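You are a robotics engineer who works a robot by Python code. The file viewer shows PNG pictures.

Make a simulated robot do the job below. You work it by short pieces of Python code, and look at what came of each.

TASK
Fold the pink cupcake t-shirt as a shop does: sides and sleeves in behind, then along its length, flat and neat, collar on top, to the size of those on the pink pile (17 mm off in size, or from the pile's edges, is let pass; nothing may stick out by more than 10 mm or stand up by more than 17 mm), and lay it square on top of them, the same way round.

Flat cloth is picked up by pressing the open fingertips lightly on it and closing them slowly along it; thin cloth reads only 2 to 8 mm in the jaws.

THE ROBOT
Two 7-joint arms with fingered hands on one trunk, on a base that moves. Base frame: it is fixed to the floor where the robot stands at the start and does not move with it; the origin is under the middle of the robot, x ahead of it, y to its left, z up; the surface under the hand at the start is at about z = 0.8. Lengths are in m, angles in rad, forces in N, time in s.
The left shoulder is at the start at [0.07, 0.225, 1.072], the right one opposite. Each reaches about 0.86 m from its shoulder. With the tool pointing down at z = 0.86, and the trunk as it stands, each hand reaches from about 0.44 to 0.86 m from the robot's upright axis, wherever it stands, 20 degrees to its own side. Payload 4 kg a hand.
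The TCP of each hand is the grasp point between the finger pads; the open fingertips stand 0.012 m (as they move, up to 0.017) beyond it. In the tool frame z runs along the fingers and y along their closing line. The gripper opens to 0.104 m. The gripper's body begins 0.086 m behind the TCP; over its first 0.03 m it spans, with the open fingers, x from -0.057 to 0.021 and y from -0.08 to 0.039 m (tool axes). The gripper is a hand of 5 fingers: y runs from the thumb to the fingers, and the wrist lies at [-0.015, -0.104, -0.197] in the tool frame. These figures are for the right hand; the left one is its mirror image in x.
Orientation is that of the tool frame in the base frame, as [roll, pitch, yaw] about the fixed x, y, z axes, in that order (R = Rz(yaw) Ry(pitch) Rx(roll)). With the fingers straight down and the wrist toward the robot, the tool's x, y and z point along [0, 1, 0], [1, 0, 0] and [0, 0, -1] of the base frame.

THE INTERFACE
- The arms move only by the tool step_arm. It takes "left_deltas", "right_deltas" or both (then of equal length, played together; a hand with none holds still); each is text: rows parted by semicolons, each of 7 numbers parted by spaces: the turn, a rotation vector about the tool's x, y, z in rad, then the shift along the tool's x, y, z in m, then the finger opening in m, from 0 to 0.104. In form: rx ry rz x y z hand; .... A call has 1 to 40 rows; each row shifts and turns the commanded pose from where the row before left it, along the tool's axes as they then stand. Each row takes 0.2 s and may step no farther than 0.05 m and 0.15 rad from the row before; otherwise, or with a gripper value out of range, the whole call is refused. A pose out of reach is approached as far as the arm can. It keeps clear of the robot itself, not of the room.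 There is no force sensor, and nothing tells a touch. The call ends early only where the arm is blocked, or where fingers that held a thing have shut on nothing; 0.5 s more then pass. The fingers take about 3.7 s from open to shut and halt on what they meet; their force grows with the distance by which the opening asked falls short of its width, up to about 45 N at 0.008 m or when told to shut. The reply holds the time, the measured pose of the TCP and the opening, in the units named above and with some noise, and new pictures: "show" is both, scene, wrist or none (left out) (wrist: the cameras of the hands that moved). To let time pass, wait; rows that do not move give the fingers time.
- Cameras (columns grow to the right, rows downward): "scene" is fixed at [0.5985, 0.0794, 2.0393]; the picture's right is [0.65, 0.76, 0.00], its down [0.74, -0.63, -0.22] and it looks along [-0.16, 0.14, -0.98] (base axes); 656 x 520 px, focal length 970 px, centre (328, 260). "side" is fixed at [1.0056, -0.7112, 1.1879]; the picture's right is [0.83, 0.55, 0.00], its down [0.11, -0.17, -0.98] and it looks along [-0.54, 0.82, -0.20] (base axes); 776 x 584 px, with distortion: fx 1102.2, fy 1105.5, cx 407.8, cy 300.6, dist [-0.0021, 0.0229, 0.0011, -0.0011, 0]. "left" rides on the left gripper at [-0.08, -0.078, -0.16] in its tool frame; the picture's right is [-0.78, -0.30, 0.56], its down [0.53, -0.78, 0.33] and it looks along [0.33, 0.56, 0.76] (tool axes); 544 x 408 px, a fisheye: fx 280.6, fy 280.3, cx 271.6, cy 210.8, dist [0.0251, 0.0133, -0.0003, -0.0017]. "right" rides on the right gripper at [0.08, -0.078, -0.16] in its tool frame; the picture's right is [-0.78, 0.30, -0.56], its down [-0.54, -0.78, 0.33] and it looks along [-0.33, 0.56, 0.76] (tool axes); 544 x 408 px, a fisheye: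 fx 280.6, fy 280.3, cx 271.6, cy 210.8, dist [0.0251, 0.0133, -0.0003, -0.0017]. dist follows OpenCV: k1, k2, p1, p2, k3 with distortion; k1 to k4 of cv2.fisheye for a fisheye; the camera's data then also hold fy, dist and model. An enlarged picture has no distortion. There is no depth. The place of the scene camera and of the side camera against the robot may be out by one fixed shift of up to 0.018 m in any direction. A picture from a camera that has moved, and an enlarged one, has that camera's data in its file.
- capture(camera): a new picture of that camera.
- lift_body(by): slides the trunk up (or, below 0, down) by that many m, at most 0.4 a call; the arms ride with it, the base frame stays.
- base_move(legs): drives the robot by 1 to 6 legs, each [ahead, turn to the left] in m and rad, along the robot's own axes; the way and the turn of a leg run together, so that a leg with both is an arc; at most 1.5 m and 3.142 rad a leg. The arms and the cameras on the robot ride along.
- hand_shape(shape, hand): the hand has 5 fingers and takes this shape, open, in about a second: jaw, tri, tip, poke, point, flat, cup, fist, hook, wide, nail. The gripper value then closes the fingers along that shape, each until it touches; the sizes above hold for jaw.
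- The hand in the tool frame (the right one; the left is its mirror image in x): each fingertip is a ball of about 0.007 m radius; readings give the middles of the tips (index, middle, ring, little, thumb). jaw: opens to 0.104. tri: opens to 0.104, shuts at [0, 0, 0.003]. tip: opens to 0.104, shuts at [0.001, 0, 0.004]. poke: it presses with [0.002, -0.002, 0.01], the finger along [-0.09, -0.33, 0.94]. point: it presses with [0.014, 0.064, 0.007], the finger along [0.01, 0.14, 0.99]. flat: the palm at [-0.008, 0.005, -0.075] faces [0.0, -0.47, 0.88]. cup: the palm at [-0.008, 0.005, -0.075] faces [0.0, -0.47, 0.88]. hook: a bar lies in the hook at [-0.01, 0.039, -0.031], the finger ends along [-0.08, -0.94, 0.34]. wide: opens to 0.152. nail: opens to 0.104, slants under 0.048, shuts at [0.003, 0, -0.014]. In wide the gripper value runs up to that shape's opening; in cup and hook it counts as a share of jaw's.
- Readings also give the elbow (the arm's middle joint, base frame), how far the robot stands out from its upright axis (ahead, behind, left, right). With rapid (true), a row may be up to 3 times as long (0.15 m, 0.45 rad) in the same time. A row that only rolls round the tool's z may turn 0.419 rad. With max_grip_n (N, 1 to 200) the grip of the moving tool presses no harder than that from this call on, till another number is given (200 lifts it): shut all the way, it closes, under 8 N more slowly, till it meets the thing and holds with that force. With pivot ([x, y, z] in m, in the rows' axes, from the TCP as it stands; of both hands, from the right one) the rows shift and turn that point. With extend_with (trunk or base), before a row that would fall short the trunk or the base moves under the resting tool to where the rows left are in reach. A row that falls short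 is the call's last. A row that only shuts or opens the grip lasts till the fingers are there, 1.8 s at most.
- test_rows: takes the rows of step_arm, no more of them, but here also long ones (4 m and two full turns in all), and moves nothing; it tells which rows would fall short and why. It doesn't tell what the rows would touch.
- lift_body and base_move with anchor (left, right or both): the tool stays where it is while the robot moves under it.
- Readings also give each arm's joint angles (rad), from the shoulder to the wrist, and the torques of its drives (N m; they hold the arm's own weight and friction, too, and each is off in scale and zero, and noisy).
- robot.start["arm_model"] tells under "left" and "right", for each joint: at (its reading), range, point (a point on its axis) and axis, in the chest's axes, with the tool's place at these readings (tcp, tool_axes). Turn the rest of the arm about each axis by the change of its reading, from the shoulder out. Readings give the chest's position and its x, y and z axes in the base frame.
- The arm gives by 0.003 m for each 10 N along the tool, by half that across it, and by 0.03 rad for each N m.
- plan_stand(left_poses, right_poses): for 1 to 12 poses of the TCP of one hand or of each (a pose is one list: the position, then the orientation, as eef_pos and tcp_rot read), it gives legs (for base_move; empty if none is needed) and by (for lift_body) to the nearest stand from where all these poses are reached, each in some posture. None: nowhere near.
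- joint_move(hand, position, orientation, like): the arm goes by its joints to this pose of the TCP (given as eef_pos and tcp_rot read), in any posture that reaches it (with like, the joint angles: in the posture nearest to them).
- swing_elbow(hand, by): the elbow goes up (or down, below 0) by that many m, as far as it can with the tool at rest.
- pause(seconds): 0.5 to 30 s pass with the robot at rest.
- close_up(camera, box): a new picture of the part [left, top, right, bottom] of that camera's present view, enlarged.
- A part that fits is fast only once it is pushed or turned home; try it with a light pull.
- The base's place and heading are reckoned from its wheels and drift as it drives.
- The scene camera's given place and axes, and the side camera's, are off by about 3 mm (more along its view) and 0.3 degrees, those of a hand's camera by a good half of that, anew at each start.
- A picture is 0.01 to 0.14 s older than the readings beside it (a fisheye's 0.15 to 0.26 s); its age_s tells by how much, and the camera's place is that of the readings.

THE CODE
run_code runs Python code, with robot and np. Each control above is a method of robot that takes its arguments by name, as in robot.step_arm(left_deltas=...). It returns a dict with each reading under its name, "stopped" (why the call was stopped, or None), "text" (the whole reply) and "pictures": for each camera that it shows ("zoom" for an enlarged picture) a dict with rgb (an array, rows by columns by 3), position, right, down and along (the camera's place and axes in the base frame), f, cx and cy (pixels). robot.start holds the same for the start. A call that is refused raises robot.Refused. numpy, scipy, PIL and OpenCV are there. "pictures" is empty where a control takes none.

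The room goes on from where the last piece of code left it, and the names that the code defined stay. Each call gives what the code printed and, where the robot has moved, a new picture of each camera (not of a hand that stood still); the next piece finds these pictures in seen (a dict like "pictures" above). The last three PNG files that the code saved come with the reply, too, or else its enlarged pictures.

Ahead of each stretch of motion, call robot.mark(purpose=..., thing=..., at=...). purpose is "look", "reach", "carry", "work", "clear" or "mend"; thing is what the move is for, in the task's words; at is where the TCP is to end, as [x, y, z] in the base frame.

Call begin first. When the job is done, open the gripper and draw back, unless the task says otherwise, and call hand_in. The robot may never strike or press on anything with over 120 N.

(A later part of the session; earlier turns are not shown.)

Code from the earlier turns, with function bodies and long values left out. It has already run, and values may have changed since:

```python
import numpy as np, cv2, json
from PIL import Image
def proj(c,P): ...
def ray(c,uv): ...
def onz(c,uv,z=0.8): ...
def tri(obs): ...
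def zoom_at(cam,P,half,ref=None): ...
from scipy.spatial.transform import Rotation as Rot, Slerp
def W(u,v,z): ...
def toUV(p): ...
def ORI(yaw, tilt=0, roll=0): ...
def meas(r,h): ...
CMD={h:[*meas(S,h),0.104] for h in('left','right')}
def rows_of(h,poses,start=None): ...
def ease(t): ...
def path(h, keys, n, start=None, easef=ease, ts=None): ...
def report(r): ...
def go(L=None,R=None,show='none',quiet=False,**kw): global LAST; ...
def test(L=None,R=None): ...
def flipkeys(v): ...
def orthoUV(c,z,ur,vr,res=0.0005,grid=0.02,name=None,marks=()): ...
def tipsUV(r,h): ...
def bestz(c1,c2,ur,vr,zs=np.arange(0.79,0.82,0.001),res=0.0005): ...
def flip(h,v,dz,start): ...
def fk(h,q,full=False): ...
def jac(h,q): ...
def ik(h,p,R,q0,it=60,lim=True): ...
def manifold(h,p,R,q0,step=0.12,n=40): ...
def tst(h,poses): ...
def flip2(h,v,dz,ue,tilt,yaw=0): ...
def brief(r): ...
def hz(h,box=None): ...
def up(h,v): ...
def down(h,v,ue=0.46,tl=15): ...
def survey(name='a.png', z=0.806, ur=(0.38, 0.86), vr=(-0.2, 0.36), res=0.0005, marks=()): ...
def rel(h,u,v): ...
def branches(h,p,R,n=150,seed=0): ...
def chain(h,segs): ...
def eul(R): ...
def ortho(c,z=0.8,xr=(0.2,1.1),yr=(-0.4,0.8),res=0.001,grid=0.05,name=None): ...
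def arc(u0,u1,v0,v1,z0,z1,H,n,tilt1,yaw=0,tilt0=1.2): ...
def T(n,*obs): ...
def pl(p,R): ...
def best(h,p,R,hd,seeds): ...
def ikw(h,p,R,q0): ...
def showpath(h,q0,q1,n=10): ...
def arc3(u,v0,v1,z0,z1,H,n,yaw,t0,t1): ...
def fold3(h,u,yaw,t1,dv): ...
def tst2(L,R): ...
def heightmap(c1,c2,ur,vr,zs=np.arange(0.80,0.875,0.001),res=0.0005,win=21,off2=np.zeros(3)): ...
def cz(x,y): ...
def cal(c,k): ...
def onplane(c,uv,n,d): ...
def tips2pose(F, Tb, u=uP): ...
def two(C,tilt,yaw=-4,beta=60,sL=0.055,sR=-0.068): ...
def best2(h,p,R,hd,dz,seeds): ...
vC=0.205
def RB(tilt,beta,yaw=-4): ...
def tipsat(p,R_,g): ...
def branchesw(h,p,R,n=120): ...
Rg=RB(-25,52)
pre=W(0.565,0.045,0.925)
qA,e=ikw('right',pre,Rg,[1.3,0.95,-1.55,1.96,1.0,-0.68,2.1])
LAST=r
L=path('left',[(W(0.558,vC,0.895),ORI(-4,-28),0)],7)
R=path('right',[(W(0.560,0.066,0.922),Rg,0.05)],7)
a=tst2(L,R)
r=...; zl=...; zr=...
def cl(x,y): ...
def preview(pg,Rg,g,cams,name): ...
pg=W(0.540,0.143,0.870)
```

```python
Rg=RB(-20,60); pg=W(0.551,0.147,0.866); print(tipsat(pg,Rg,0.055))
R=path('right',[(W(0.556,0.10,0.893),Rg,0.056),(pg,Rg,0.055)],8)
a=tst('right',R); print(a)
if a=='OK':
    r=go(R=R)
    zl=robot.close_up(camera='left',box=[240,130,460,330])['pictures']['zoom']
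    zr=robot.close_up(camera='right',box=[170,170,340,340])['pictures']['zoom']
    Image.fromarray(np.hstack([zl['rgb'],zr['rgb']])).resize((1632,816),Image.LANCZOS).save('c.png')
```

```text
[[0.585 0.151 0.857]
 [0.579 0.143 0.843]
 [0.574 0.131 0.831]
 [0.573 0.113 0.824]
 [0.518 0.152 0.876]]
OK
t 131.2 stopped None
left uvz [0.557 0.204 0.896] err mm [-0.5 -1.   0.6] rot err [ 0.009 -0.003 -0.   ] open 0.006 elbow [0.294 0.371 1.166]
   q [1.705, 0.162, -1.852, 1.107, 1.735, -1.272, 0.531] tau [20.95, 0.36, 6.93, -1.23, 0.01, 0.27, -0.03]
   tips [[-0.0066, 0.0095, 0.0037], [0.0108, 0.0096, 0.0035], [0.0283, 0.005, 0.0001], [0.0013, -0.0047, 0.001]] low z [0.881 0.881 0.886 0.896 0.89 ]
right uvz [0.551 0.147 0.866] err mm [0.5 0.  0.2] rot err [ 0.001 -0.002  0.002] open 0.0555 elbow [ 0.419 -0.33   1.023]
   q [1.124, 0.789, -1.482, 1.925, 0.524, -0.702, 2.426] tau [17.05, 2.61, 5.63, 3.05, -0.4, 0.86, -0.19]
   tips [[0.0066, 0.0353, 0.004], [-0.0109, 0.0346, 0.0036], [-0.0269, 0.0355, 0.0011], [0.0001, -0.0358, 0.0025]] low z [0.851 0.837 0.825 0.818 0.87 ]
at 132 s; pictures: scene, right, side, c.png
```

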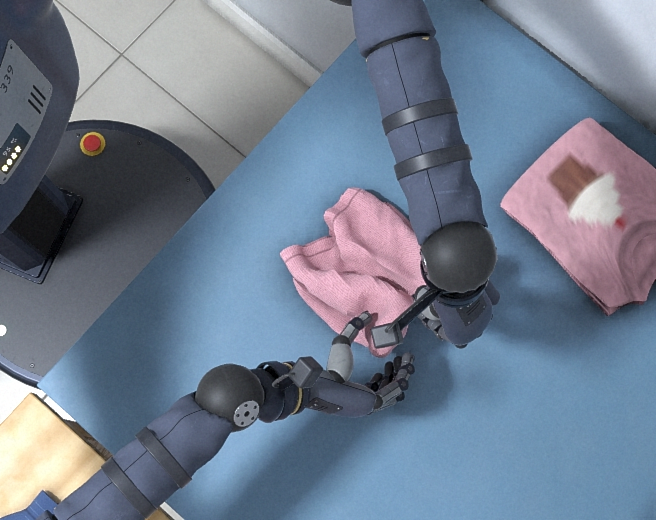

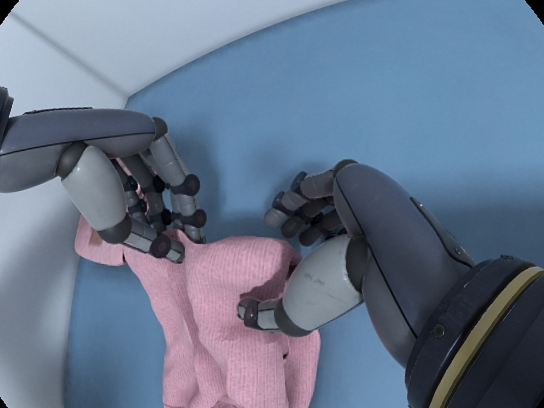

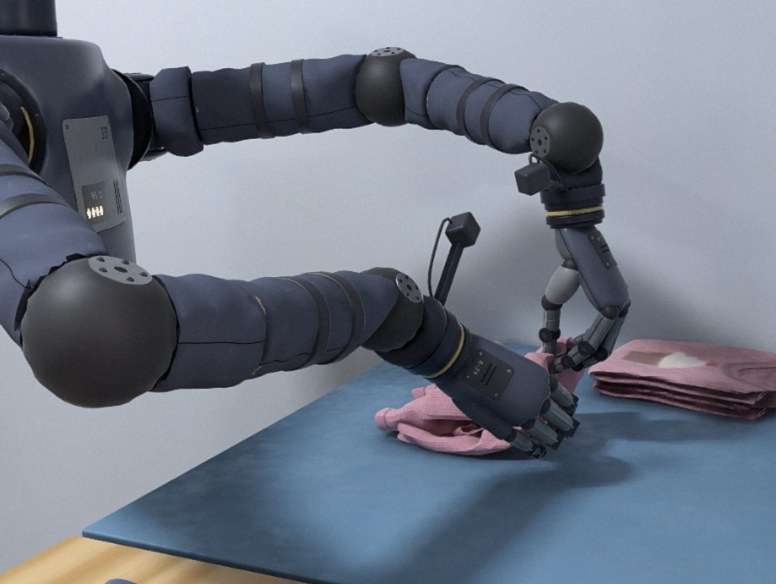

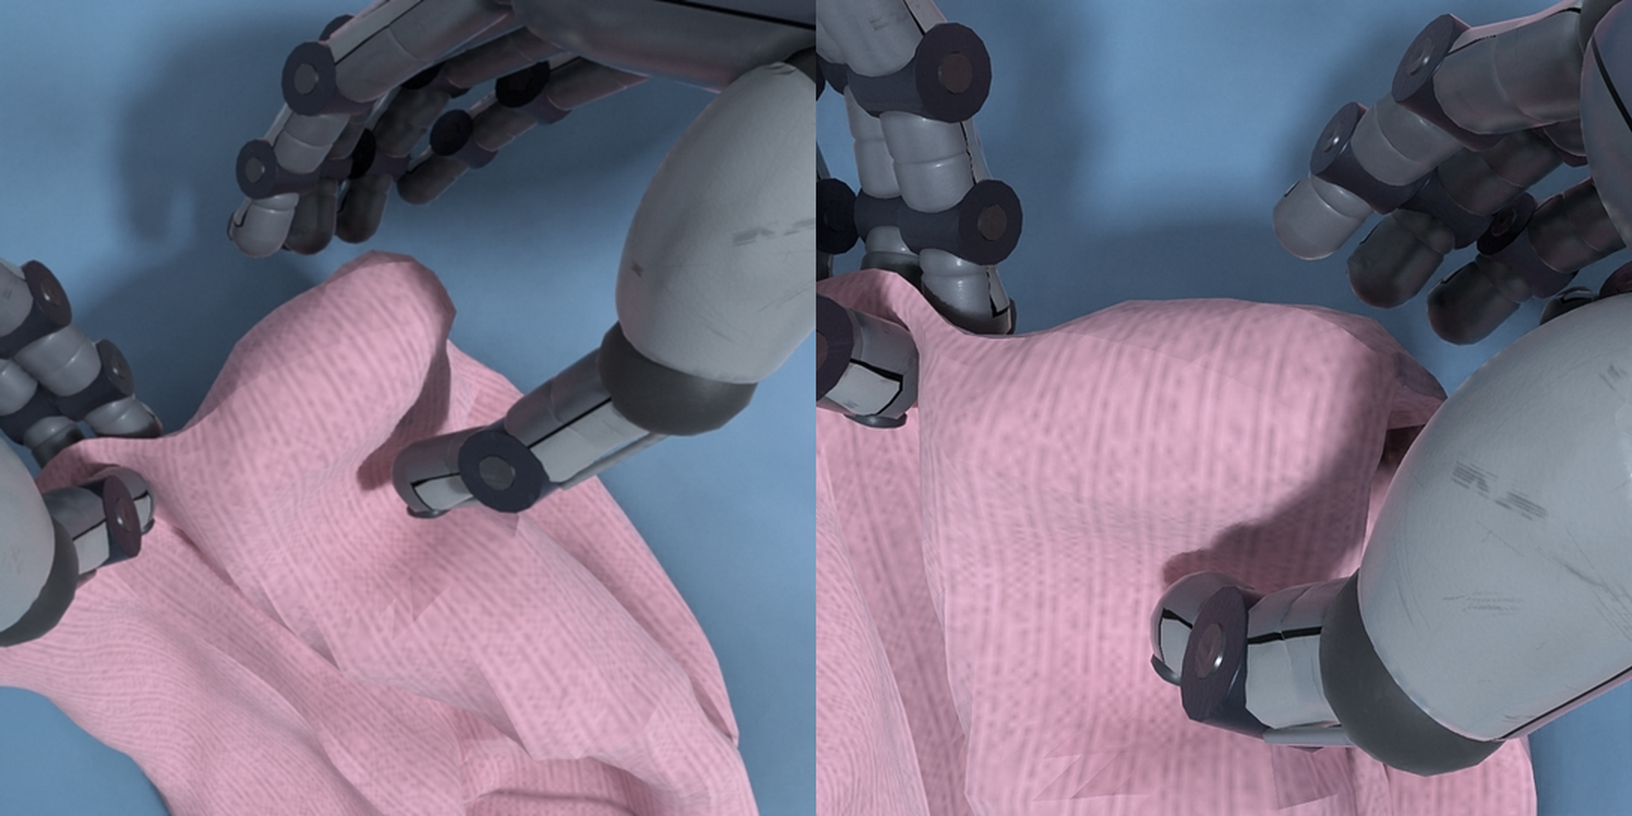

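```python
R=[(pg,Rg,g) for g in(0.049,0.043,0.037,0.031,0.025,0.019,0.013,0.007,0.0,0.0)]
r=go(R=R,max_grip_n=14)
zl=robot.close_up(camera='left',box=[240,130,460,330])['pictures']['zoom']
zr=robot.close_up(camera='right',box=[170,170,340,340])['pictures']['zoom']
Image.fromarray(np.hstack([zl['rgb'],zr['rgb']])).resize((1632,816),Image.LANCZOS).save('c.png')
```

```text
t 135.5 stopped None
left uvz [0.557 0.204 0.895] err mm [-0.5 -1.   0.5] rot err [ 0.009 -0.003 -0.   ] open 0.006 elbow [0.294 0.371 1.166]
   q [1.705, 0.162, -1.854, 1.107, 1.735, -1.272, 0.531] tau [21.03, 0.39, 6.92, -0.99, -0.09, 0.24, 0.02]
   tips [[-0.0066, 0.0095, 0.0037], [0.0108, 0.0096, 0.0035], [0.0283, 0.005, 0.0001], [0.0013, -0.0047, 0.001]] low z [0.881 0.881 0.886 0.896 0.89 ]
right uvz [0.551 0.147 0.866] err mm [ 0.2 -0.   0.3] rot err [-0.    -0.002  0.   ] open 0.0135 elbow [ 0.419 -0.33   1.023]
   q [1.124, 0.791, -1.482, 1.927, 0.524, -0.702, 2.426] tau [16.25, 3.23, 6.03, 3.24, -0.48, 0.8, -0.26]
   tips [[0.0056, 0.0119, 0.0036], [-0.0114, 0.0131, 0.0018], [-0.0261, 0.0097, 0.0009], [0.0004, -0.0061, 0.0005]] low z [0.858 0.845 0.834 0.827 0.862]
at 136 s; pictures: scene, right, side, c.png
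```

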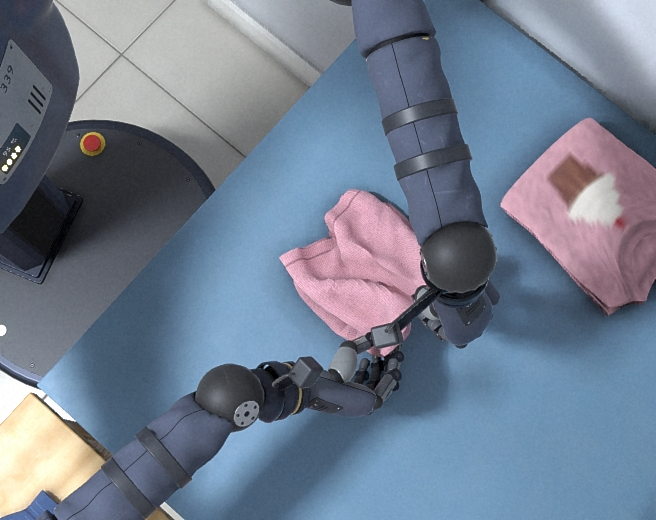

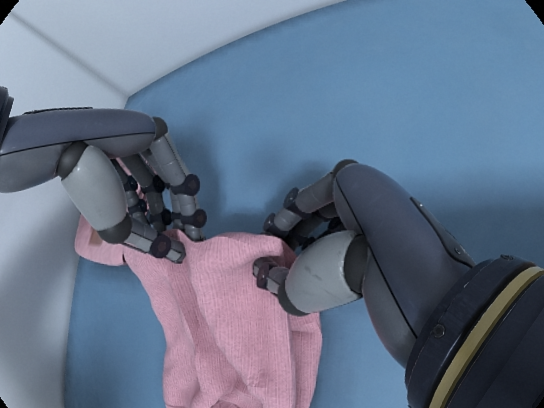

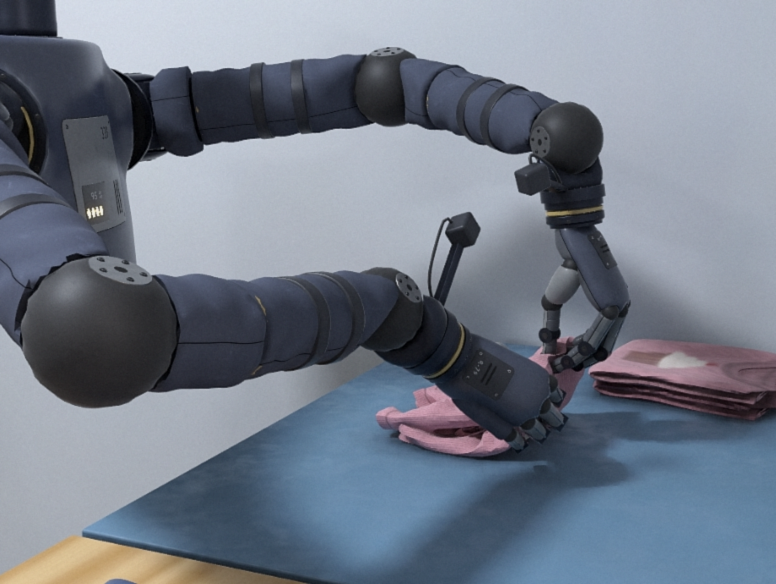

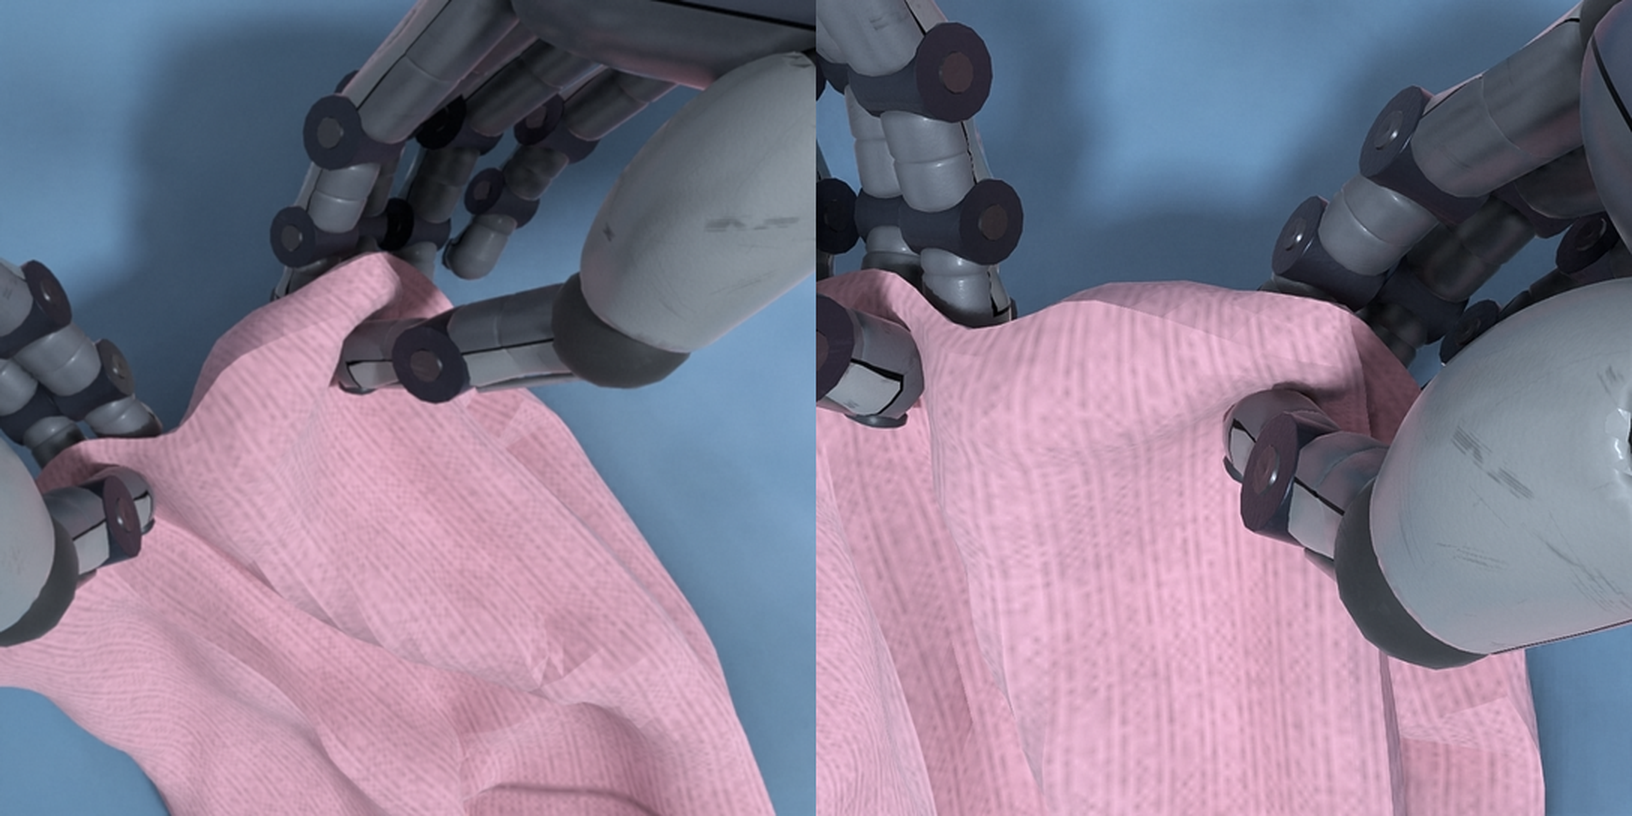

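```python
Rl=ORI(0,-26)
L=[(W(0.557,vC,0.888),ORI(-4,-28),0.0),(W(0.555,vC,0.878),ORI(-4,-28),0.008),(W(0.554,vC,0.871),ORI(-4,-27),0.018),(W(0.553,vC+0.002,0.866),ORI(-3,-27),0.028),(W(0.552,vC+0.006,0.863),ORI(-3,-26),0.038)]
L+=path('left',[(W(0.549,0.262,0.860),Rl,0.044)],7,start=L[-1])
a=tst('left',L); print(a)
if a=='OK':
    robot.mark(purpose='reach',thing='folded pink cupcake t-shirt, left corner of the fold',at=L[-1][0].tolist())
    r=go(L)
    zl=robot.close_up(camera='left',box=[190,160,390,360])['pictures']['zoom']
    zr=robot.close_up(camera='right',box=[70,160,290,380])['pictures']['zoom']
    Image.fromarray(np.hstack([zl['rgb'],zr['rgb']])).resize((1632,816),Image.LANCZOS).save('c.png')
```

```text
OK
t 138.2 stopped None
left uvz [0.548 0.261 0.861] err mm [-0.5 -1.2  1. ] rot err [ 0.002 -0.002  0.003] open 0.0426 elbow [0.272 0.415 1.154]
   q [1.67, 0.309, -1.895, 1.21, 1.667, -1.169, 0.569] tau [19.86, 0.06, 7.32, -0.64, -0.1, 0.31, -0.02]
   tips [[-0.0062, 0.0288, 0.0042], [0.0113, 0.0292, 0.0043], [0.0284, 0.0286, -0.0002], [0.0001, -0.0297, 0.0035]] low z [0.838 0.837 0.842 0.851 0.864]
right uvz [0.551 0.147 0.866] err mm [ 0.3 -0.1  0.2] rot err [ 0.001 -0.002  0.002] open 0.009 elbow [ 0.419 -0.33   1.023]
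   q [1.124, 0.791, -1.482, 1.925, 0.524, -0.702, 2.426] tau [16.48, 2.65, 6.07, 3.15, -0.42, 0.82, -0.19]
   tips [[0.0072, 0.0124, 0.0038], [-0.0115, 0.0109, 0.0028], [-0.0268, 0.0065, 0.0007], [0.0015, -0.0064, 0.0011]] low z [0.859 0.845 0.835 0.827 0.862]
at 139 s; pictures: scene, right, left, side, c.png
```

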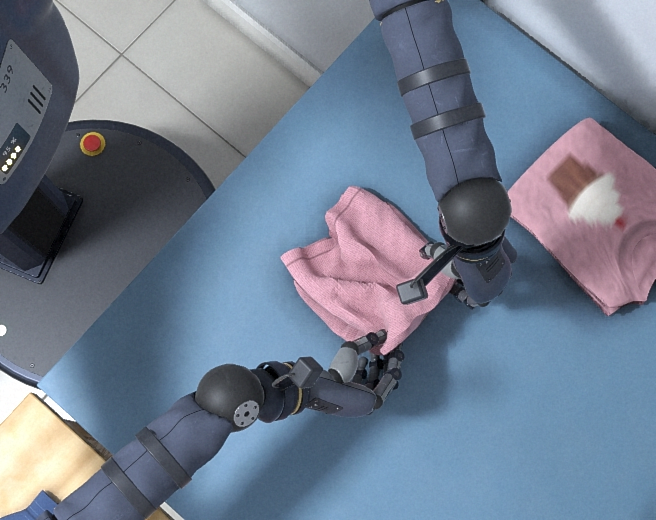

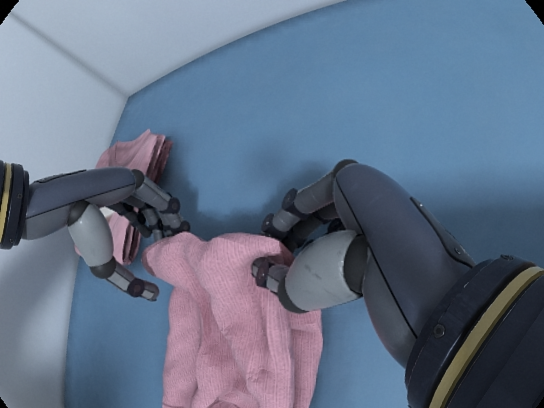

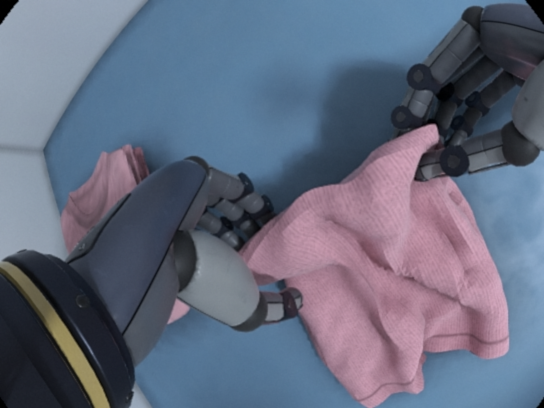

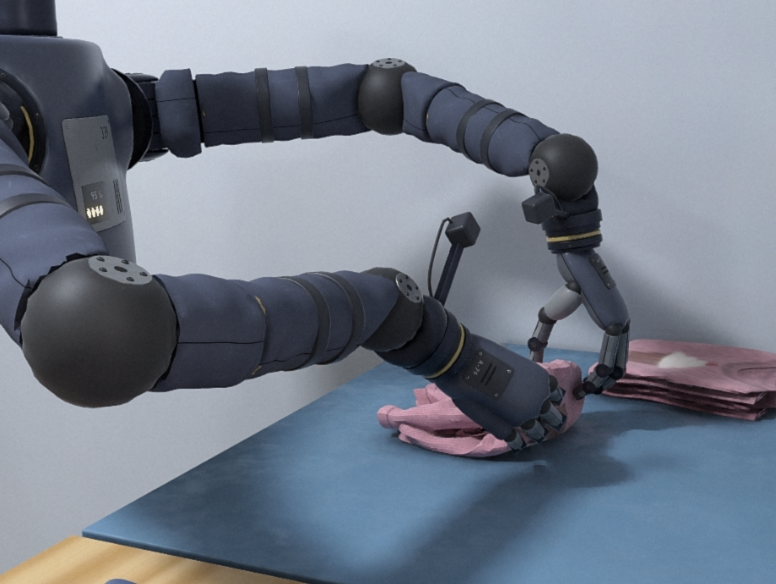

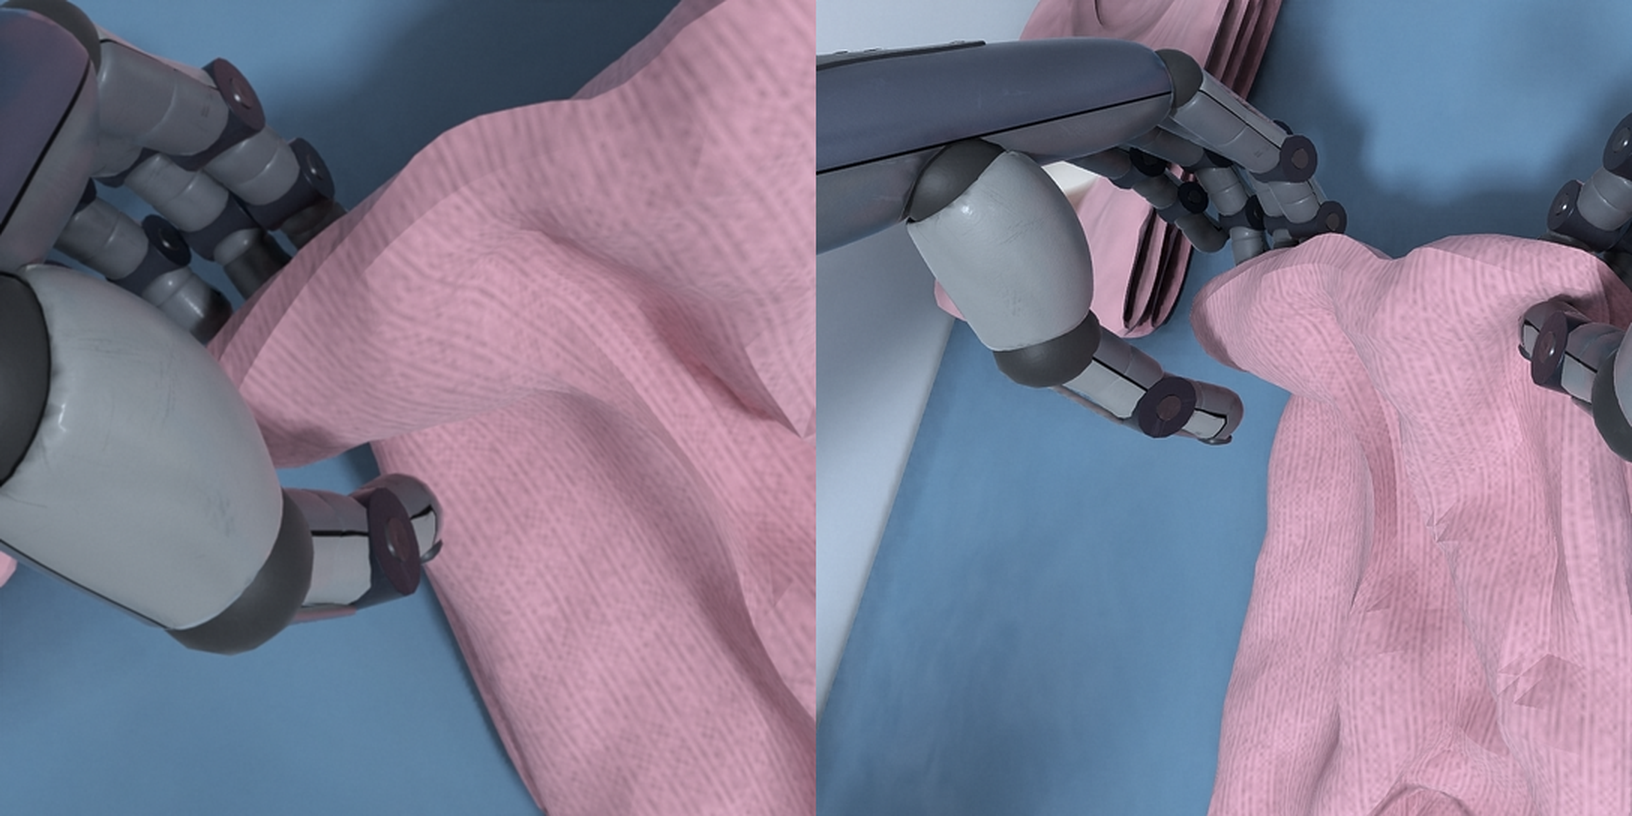

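```python
T('bump',(zl,cl(450,128)),(zr,cz(1335,234)))
T('notch',(zl,cl(583,98)),(zr,cz(1400,259)))
T('side dip',(zl,cl(372,440)),(zr,cz(1292,393)))
T('corner low',(zl,cl(285,466)),(zr,cz(1215,355)))
T('corner far',(zl,cl(215,345)),(zr,cz(1205,285)))
print(tipsUV(LAST,'left'))
def tipsatL(p,R_,g):
    y=g/2+0.007; return np.array([toUV(p+R_@np.array(t)) for t in([-0.006,y,0.004],[0.011,y,0.004],[0.028,y,0],[0.043,y+0.003,-0.012],[0,-y,0.003])])
def previewL(pg,Rg,g,cams,name):
    ims=[]
    for c in cams:
        im=np.ascontiguousarray(c['rgb'].copy())
        for gg,col in((g,(0,255,0)),(0.005,(0,0,255))):
            for t in tipsatL(pg,Rg,gg):
                P=W(*t); uv=proj(c,P); rad=int(c['f']*0.007/((P-c['position'])@c['along']))
                cv2.circle(im,(int(uv[0]),int(uv[1])),rad,col,1)
        ims.append(im)
    Image.fromarray(np.hstack(ims)).resize((1632,816),Image.LANCZOS).save(name)
previewL(W(0.553,0.258,0.856),Rl,0.044,[zl,zr],'c.png')
```

```text
bump [0.573 0.214 0.881] [[1.2, 2.6], [0.3, -1.6]]
notch [0.567 0.194 0.874] [[0.6, 1.2], [0.1, -0.7]]
side dip [0.532 0.279 0.826] [[1.6, 4.5], [1.2, -2.8]]
corner low [0.54  0.283 0.859] [[0.1, 0.3], [0.0, -0.1]]
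corner far [0.563 0.275 0.874] [[4.3, 9.9], [1.9, -6.0]]
[[0.572 0.254 0.845]
 [0.573 0.272 0.844]
 [0.574 0.289 0.849]
 [0.581 0.302 0.858]
 [0.52  0.261 0.871]]
at 139 s; pictures: c.png
```

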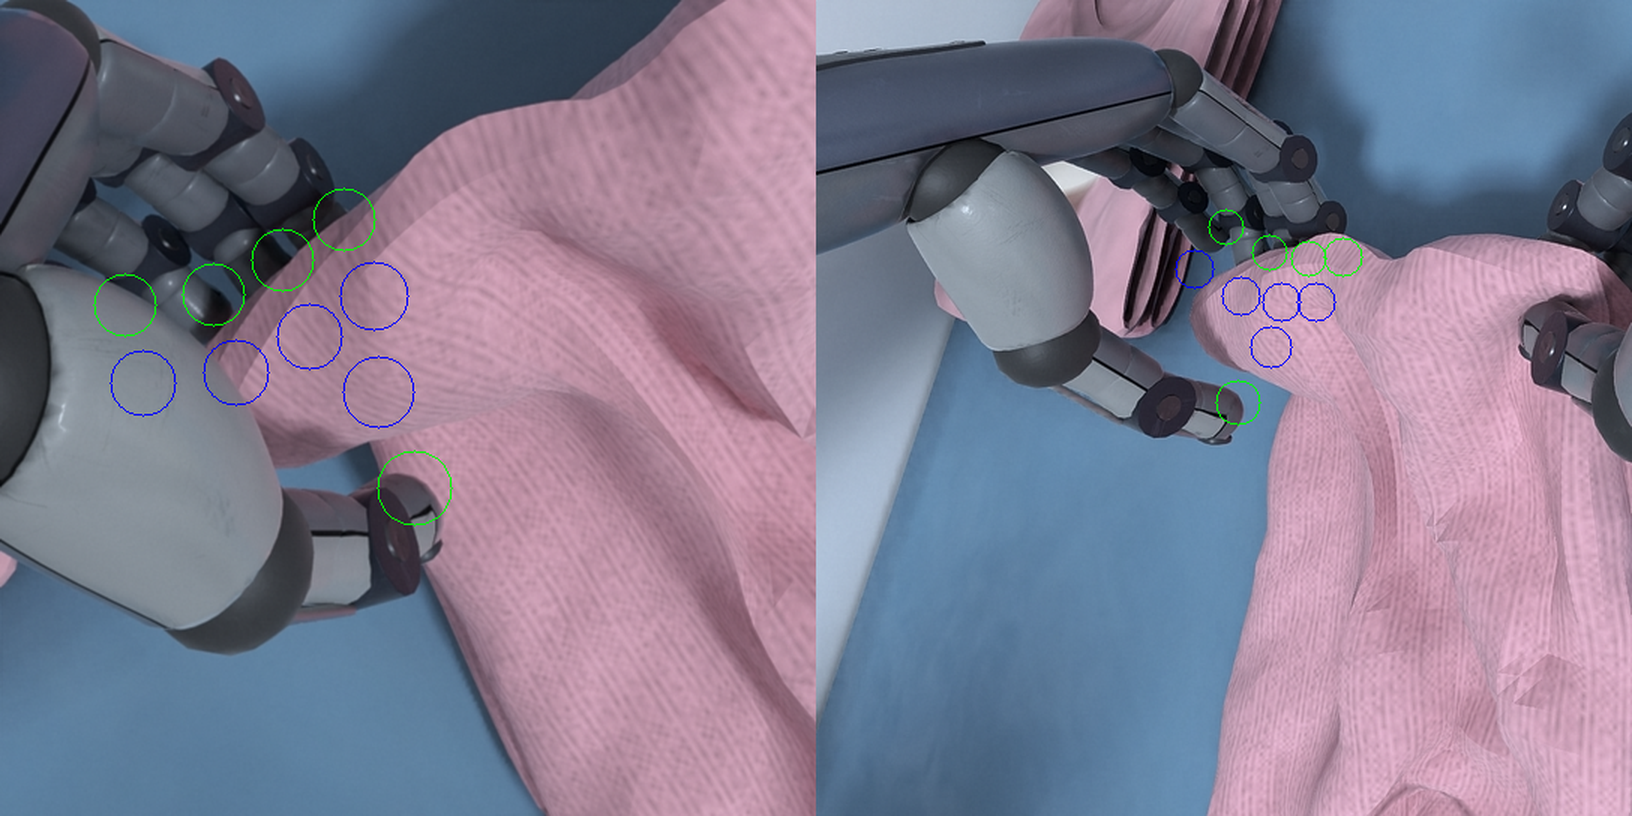

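```python
pl_=W(0.553,0.260,0.858)
L=[(CMD['left'][0]+(pl_-CMD['left'][0])*min(1,(i+1)/3),Rl,g) for i,g in enumerate((0.038,0.032,0.026,0.020,0.014,0.007,0.0,0.0))]
r=go(L,max_grip_n=14,quiet=True); brief(r)
zl=robot.close_up(camera='left',box=[190,160,390,360])['pictures']['zoom']
zr=robot.close_up(camera='right',box=[70,160,290,380])['pictures']['zoom']
Image.fromarray(np.hstack([zl['rgb'],zr['rgb']])).resize((1632,816),Image.LANCZOS).save('c.png')
```

```text
l cmd z 0.8580 err [-0.7 -1.3  0.5] rot [ 4. -0.  4.] op 0.0129 tipz [3.  3.2 1.1 1.4] tau [20.38 -0.02  7.13 -0.7  -0.02  0.28 -0.01]
r cmd z 0.8660 err [ 0.3 -0.2  0.2] rot [ 1. -2.  2.] op 0.009 tipz [3.8 2.8 0.7 1.1] tau [16.16  3.27  6.36  3.15 -0.48  0.87 -0.13]
at 141 s; pictures: scene, left, side, c.png
```

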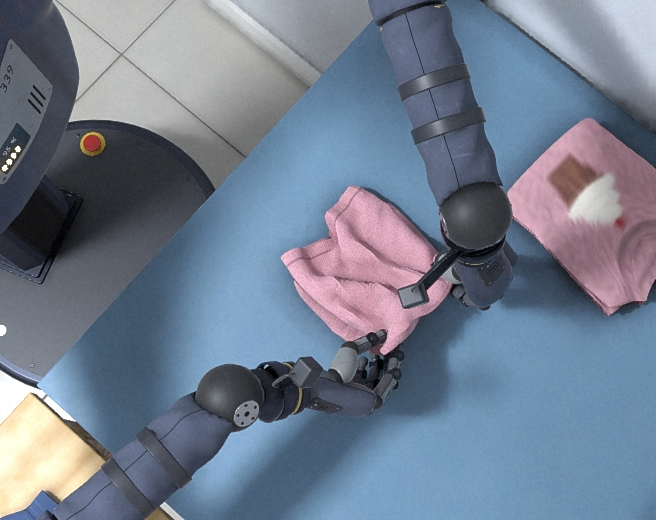

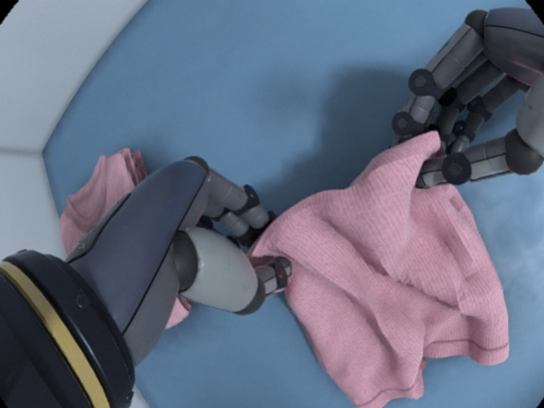

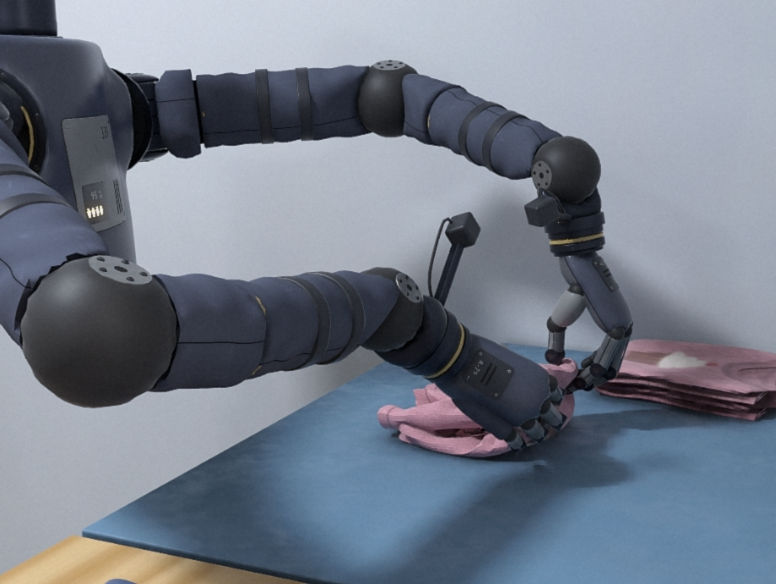

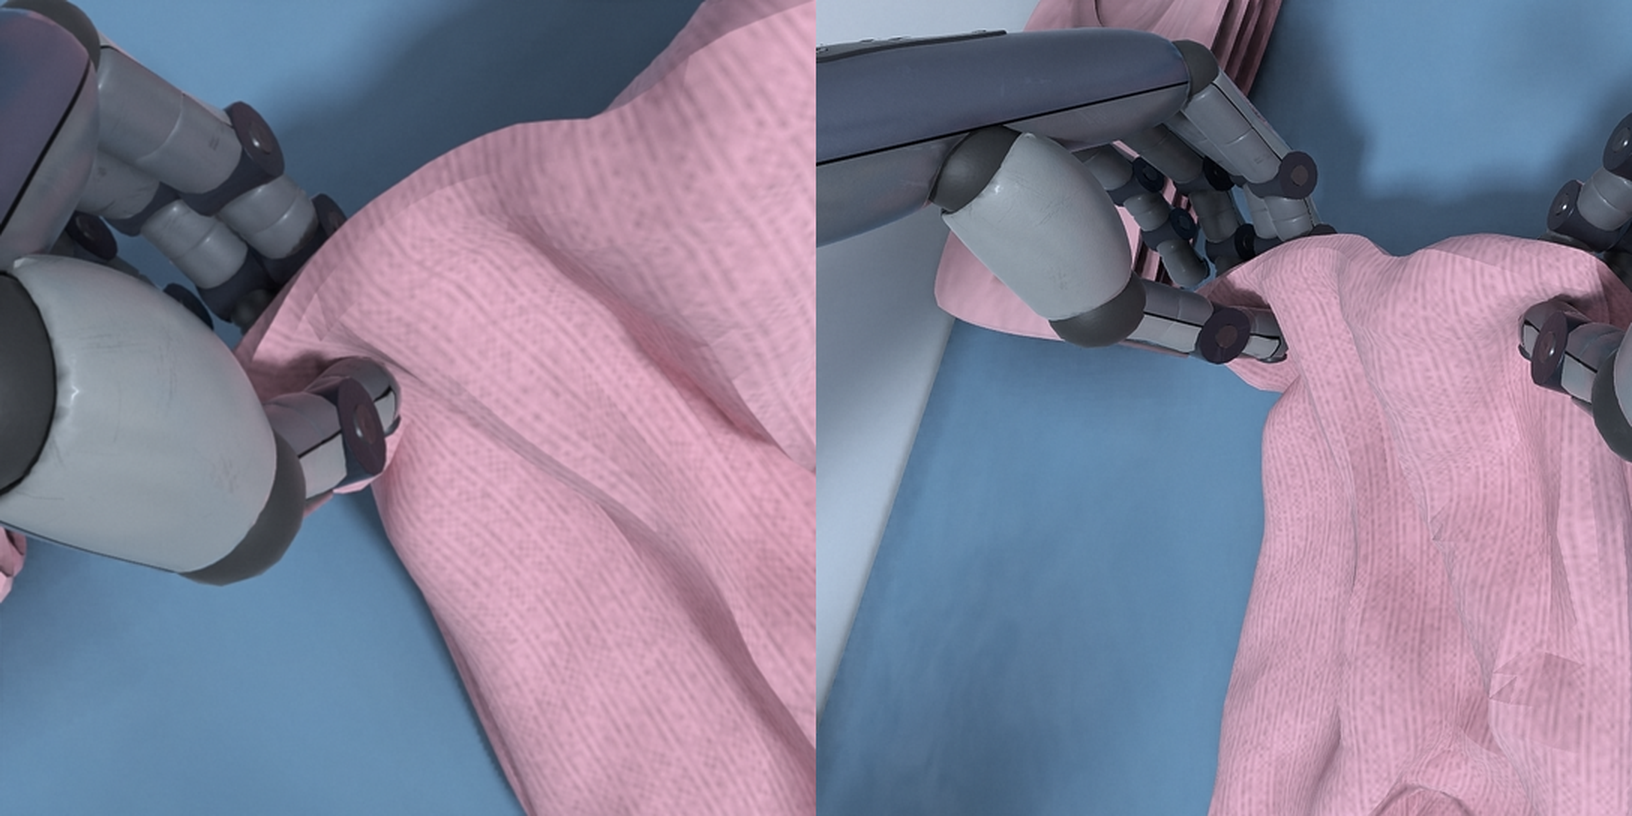

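```python
def two(C,tilt,sp=0.121,yaw=-4,g=0.0,dyl=4,beta=60):
    Rp=ORI(yaw,tilt); e1=Rp[:,0]; c=W(*C)
    Rl_=Rp@Rot.from_euler('z',np.radians(-dyl*0.9)).as_matrix() if False else ORI(yaw+dyl,tilt)
    return (c+sp/2*e1,Rl_,g),(c-sp/2*e1,Rp@Rot.from_euler('y',np.radians(beta)).as_matrix(),g)
def both(keys,n,ts=None,easef=lambda t:0.35*t+0.65*ease(t),start=(None,None)):
    if ts is None:
        c0=((start[0] or CMD['left'])[0]+(start[1] or CMD['right'])[0])/2
        P=np.array([c0]+[(k[0][0]+k[1][0])/2 for k in keys]); d=np.linalg.norm(np.diff(P,axis=0),axis=1); ts=np.cumsum(d)/d.sum()
    return path('left',[k[0] for k in keys],n,ts=ts,easef=easef,start=start[0]),path('right',[k[1] for k in keys],n,ts=ts,easef=easef,start=start[1])
L,R=both([two((0.540,0.205,0.92),-20),two((0.53,0.21,1.0),-10),two((0.56,0.235,1.075),8)],18)
L2,R2=both([two((0.64,0.35,1.085),25),two((0.75,0.452,1.07),42),two((0.66,0.458,0.96),40),two((0.575,0.464,0.865),33)],20,start=(L[-1],R[-1]))
print(tst2(L+L2,R+R2))
a=tst2(L,R); print(a)
if a=='OK':
    robot.mark(purpose='carry',thing='folded pink cupcake t-shirt',at=two((0.575,0.464,0.865),33)[0][0].tolist())
    r=go(L,R)
    Image.fromarray(robot.close_up(camera='side',box=[380,130,720,470])['pictures']['zoom']['rgb']).save('b.png')
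    zl=robot.close_up(camera='left',box=[220,100,500,408])['pictures']['zoom']
    zr=robot.close_up(camera='right',box=[100,170,380,408])['pictures']['zoom']
    Image.fromarray(np.hstack([zl['rgb'],zr['rgb']])).resize((1632,816),Image.LANCZOS).save('c.png')
```

```text
OK
OK
t 145.1 stopped None
left uvz [0.564 0.295 1.076] err mm [-0.2 -0.6  0.7] rot err [ 0.003 -0.007 -0.004] open 0.0102 elbow [0.177 0.486 1.246]
   q [2.026, 0.632, -1.808, 1.655, 1.398, -0.988, 0.826] tau [17.86, -1.36, 8.08, -2.39, -0.46, 0.58, 0.01]
   tips [[-0.0061, 0.0137, 0.0038], [0.0103, 0.012, 0.0036], [0.027, 0.0068, -0.0012], [-0.0022, -0.006, 0.0016]] low z [1.067 1.067 1.071 1.081 1.066]
right uvz [0.556 0.175 1.075] err mm [ 0.4 -0.  -0.2] rot err [ 0.001 -0.002  0.001] open 0.0087 elbow [ 0.448 -0.302  1.103]
   q [1.461, 0.723, -1.386, 2.108, 0.449, -1.045, 2.33] tau [16.99, 1.03, 5.98, 1.54, -0.99, 0.52, -0.16]
   tips [[0.0072, 0.0124, 0.0038], [-0.0115, 0.0109, 0.0028], [-0.0268, 0.0065, 0.0007], [0.0016, -0.0055, 0.0009]] low z [1.074 1.058 1.045 1.038 1.068]
at 146 s; pictures: scene, right, left, side, b.png, c.png
```

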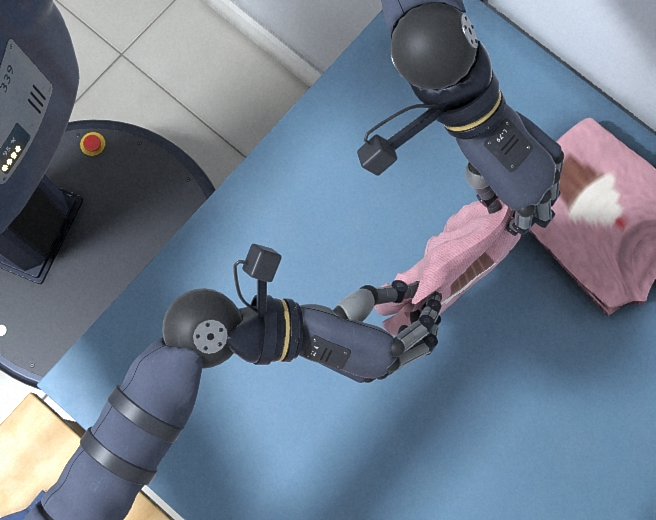

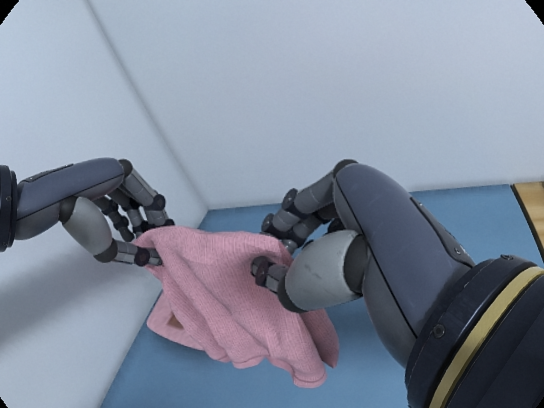

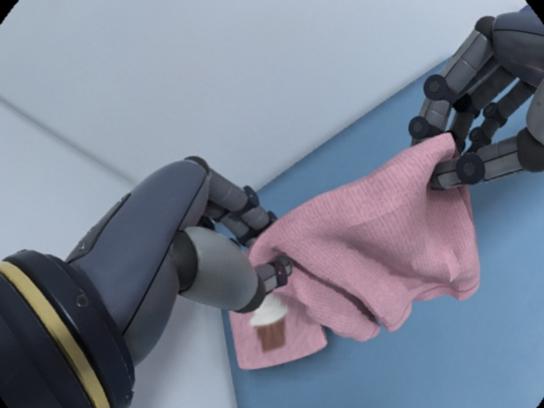

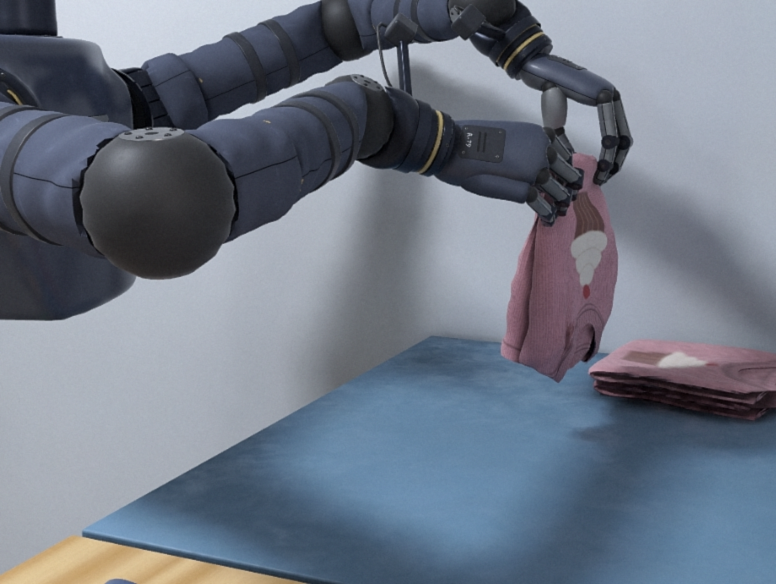

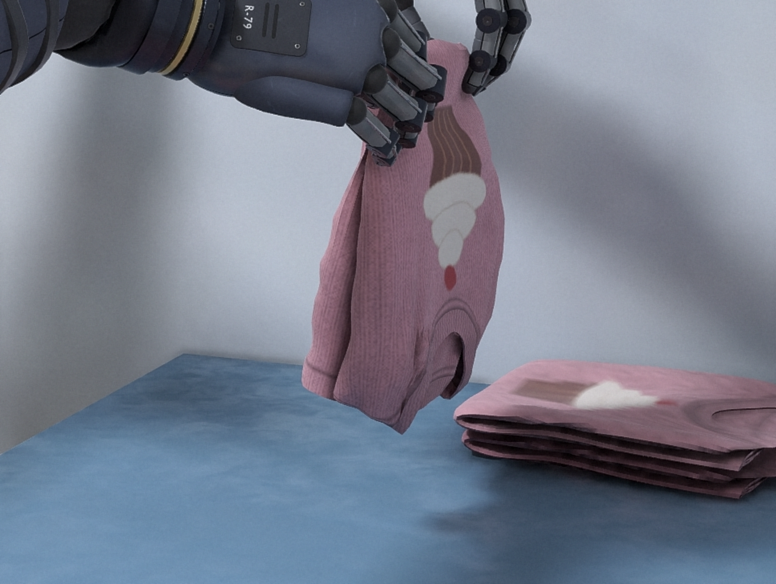

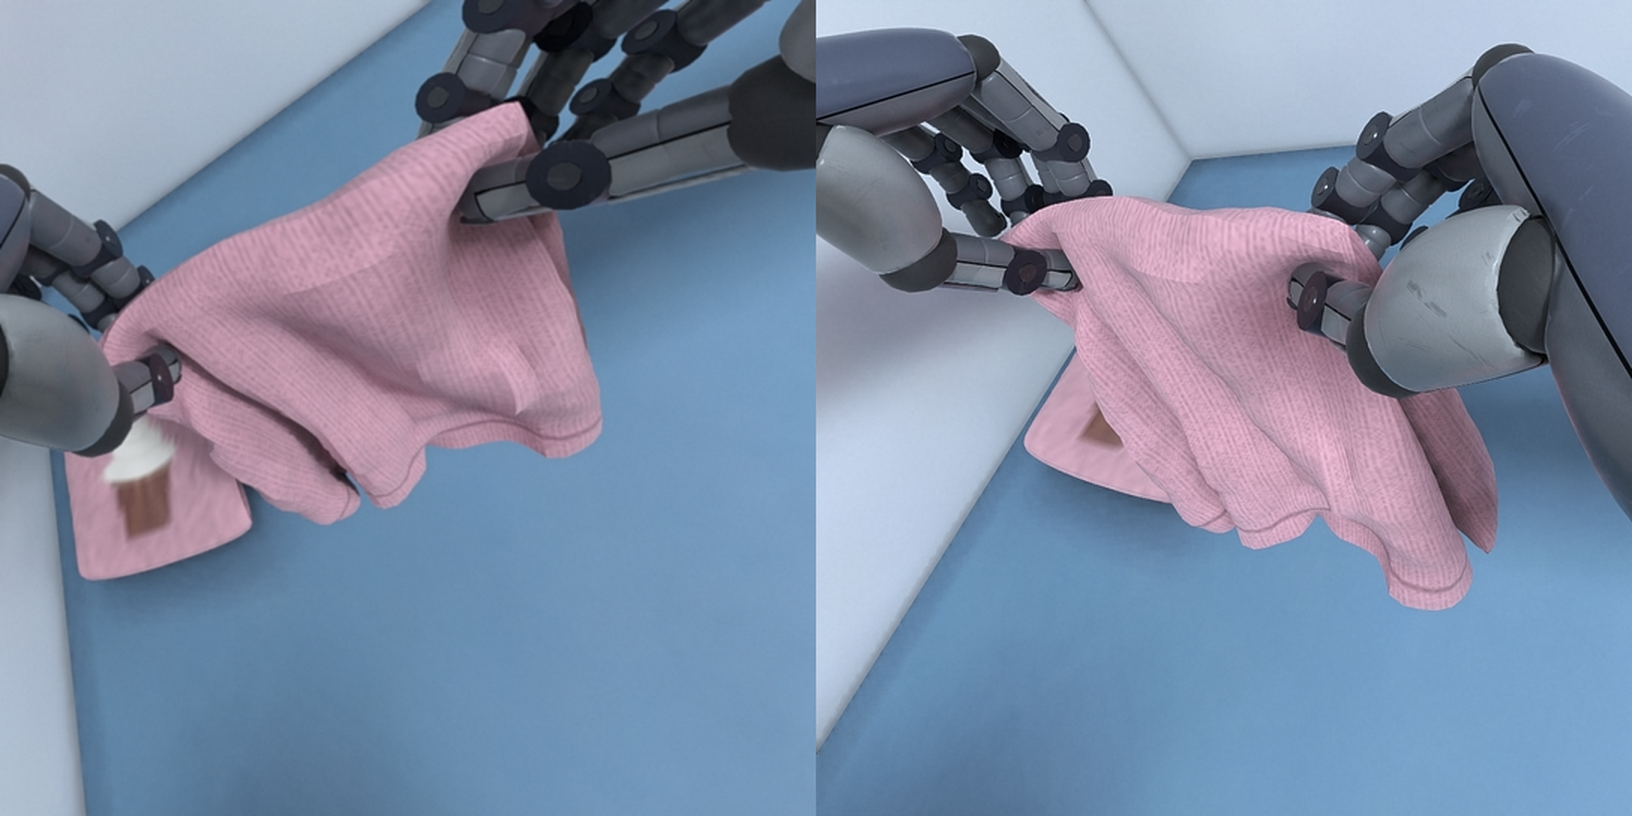

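```python
zd=cal(robot.close_up(camera='side',box=[470,250,650,400])['pictures']['zoom'],'side'); Image.fromarray(zd['rgb']).save('b.png')
zs=cal(robot.close_up(camera='scene',box=[360,180,560,345])['pictures']['zoom'],'scene'); Image.fromarray(zs['rgb']).save('a.png')
T('hem R corner',(zl,cl(570,455)),(zr,cz(1435,608)))
T('hem valley',(zl,cl(430,445)),(zr,cz(1320,515)))
T('hem ridge',(zl,cl(385,507)),(zr,cz(1250,547)))
T('hem L corner',(zl,cl(330,523)),(zr,cz(1205,530)))
T('fold R',(zl,cl(520,103)),(zr,cz(1345,222)))
T('left edge kink',(zl,cl(185,420)),(zr,cz(1077,345)))
```

```text
hem R corner [0.516 0.182 0.879] [[-1.7, -2.8], [-0.9, 3.6]]
hem valley [0.537 0.237 0.909] [[-0.4, -0.8], [-0.3, 1.0]]
hem ridge [0.519 0.275 0.899] [[-0.1, -0.1], [-0.1, 0.2]]
hem L corner [0.523 0.308 0.894] [[-0.1, -0.2], [-0.1, 0.3]]
fold R [0.561 0.16  1.095] [[-0.6, -1.2], [-0.2, 1.3]]
left edge kink [0.551 0.31  1.034] [[1.7, 4.1], [1.3, -4.1]]
at 146 s; pictures: b.png, a.png
```

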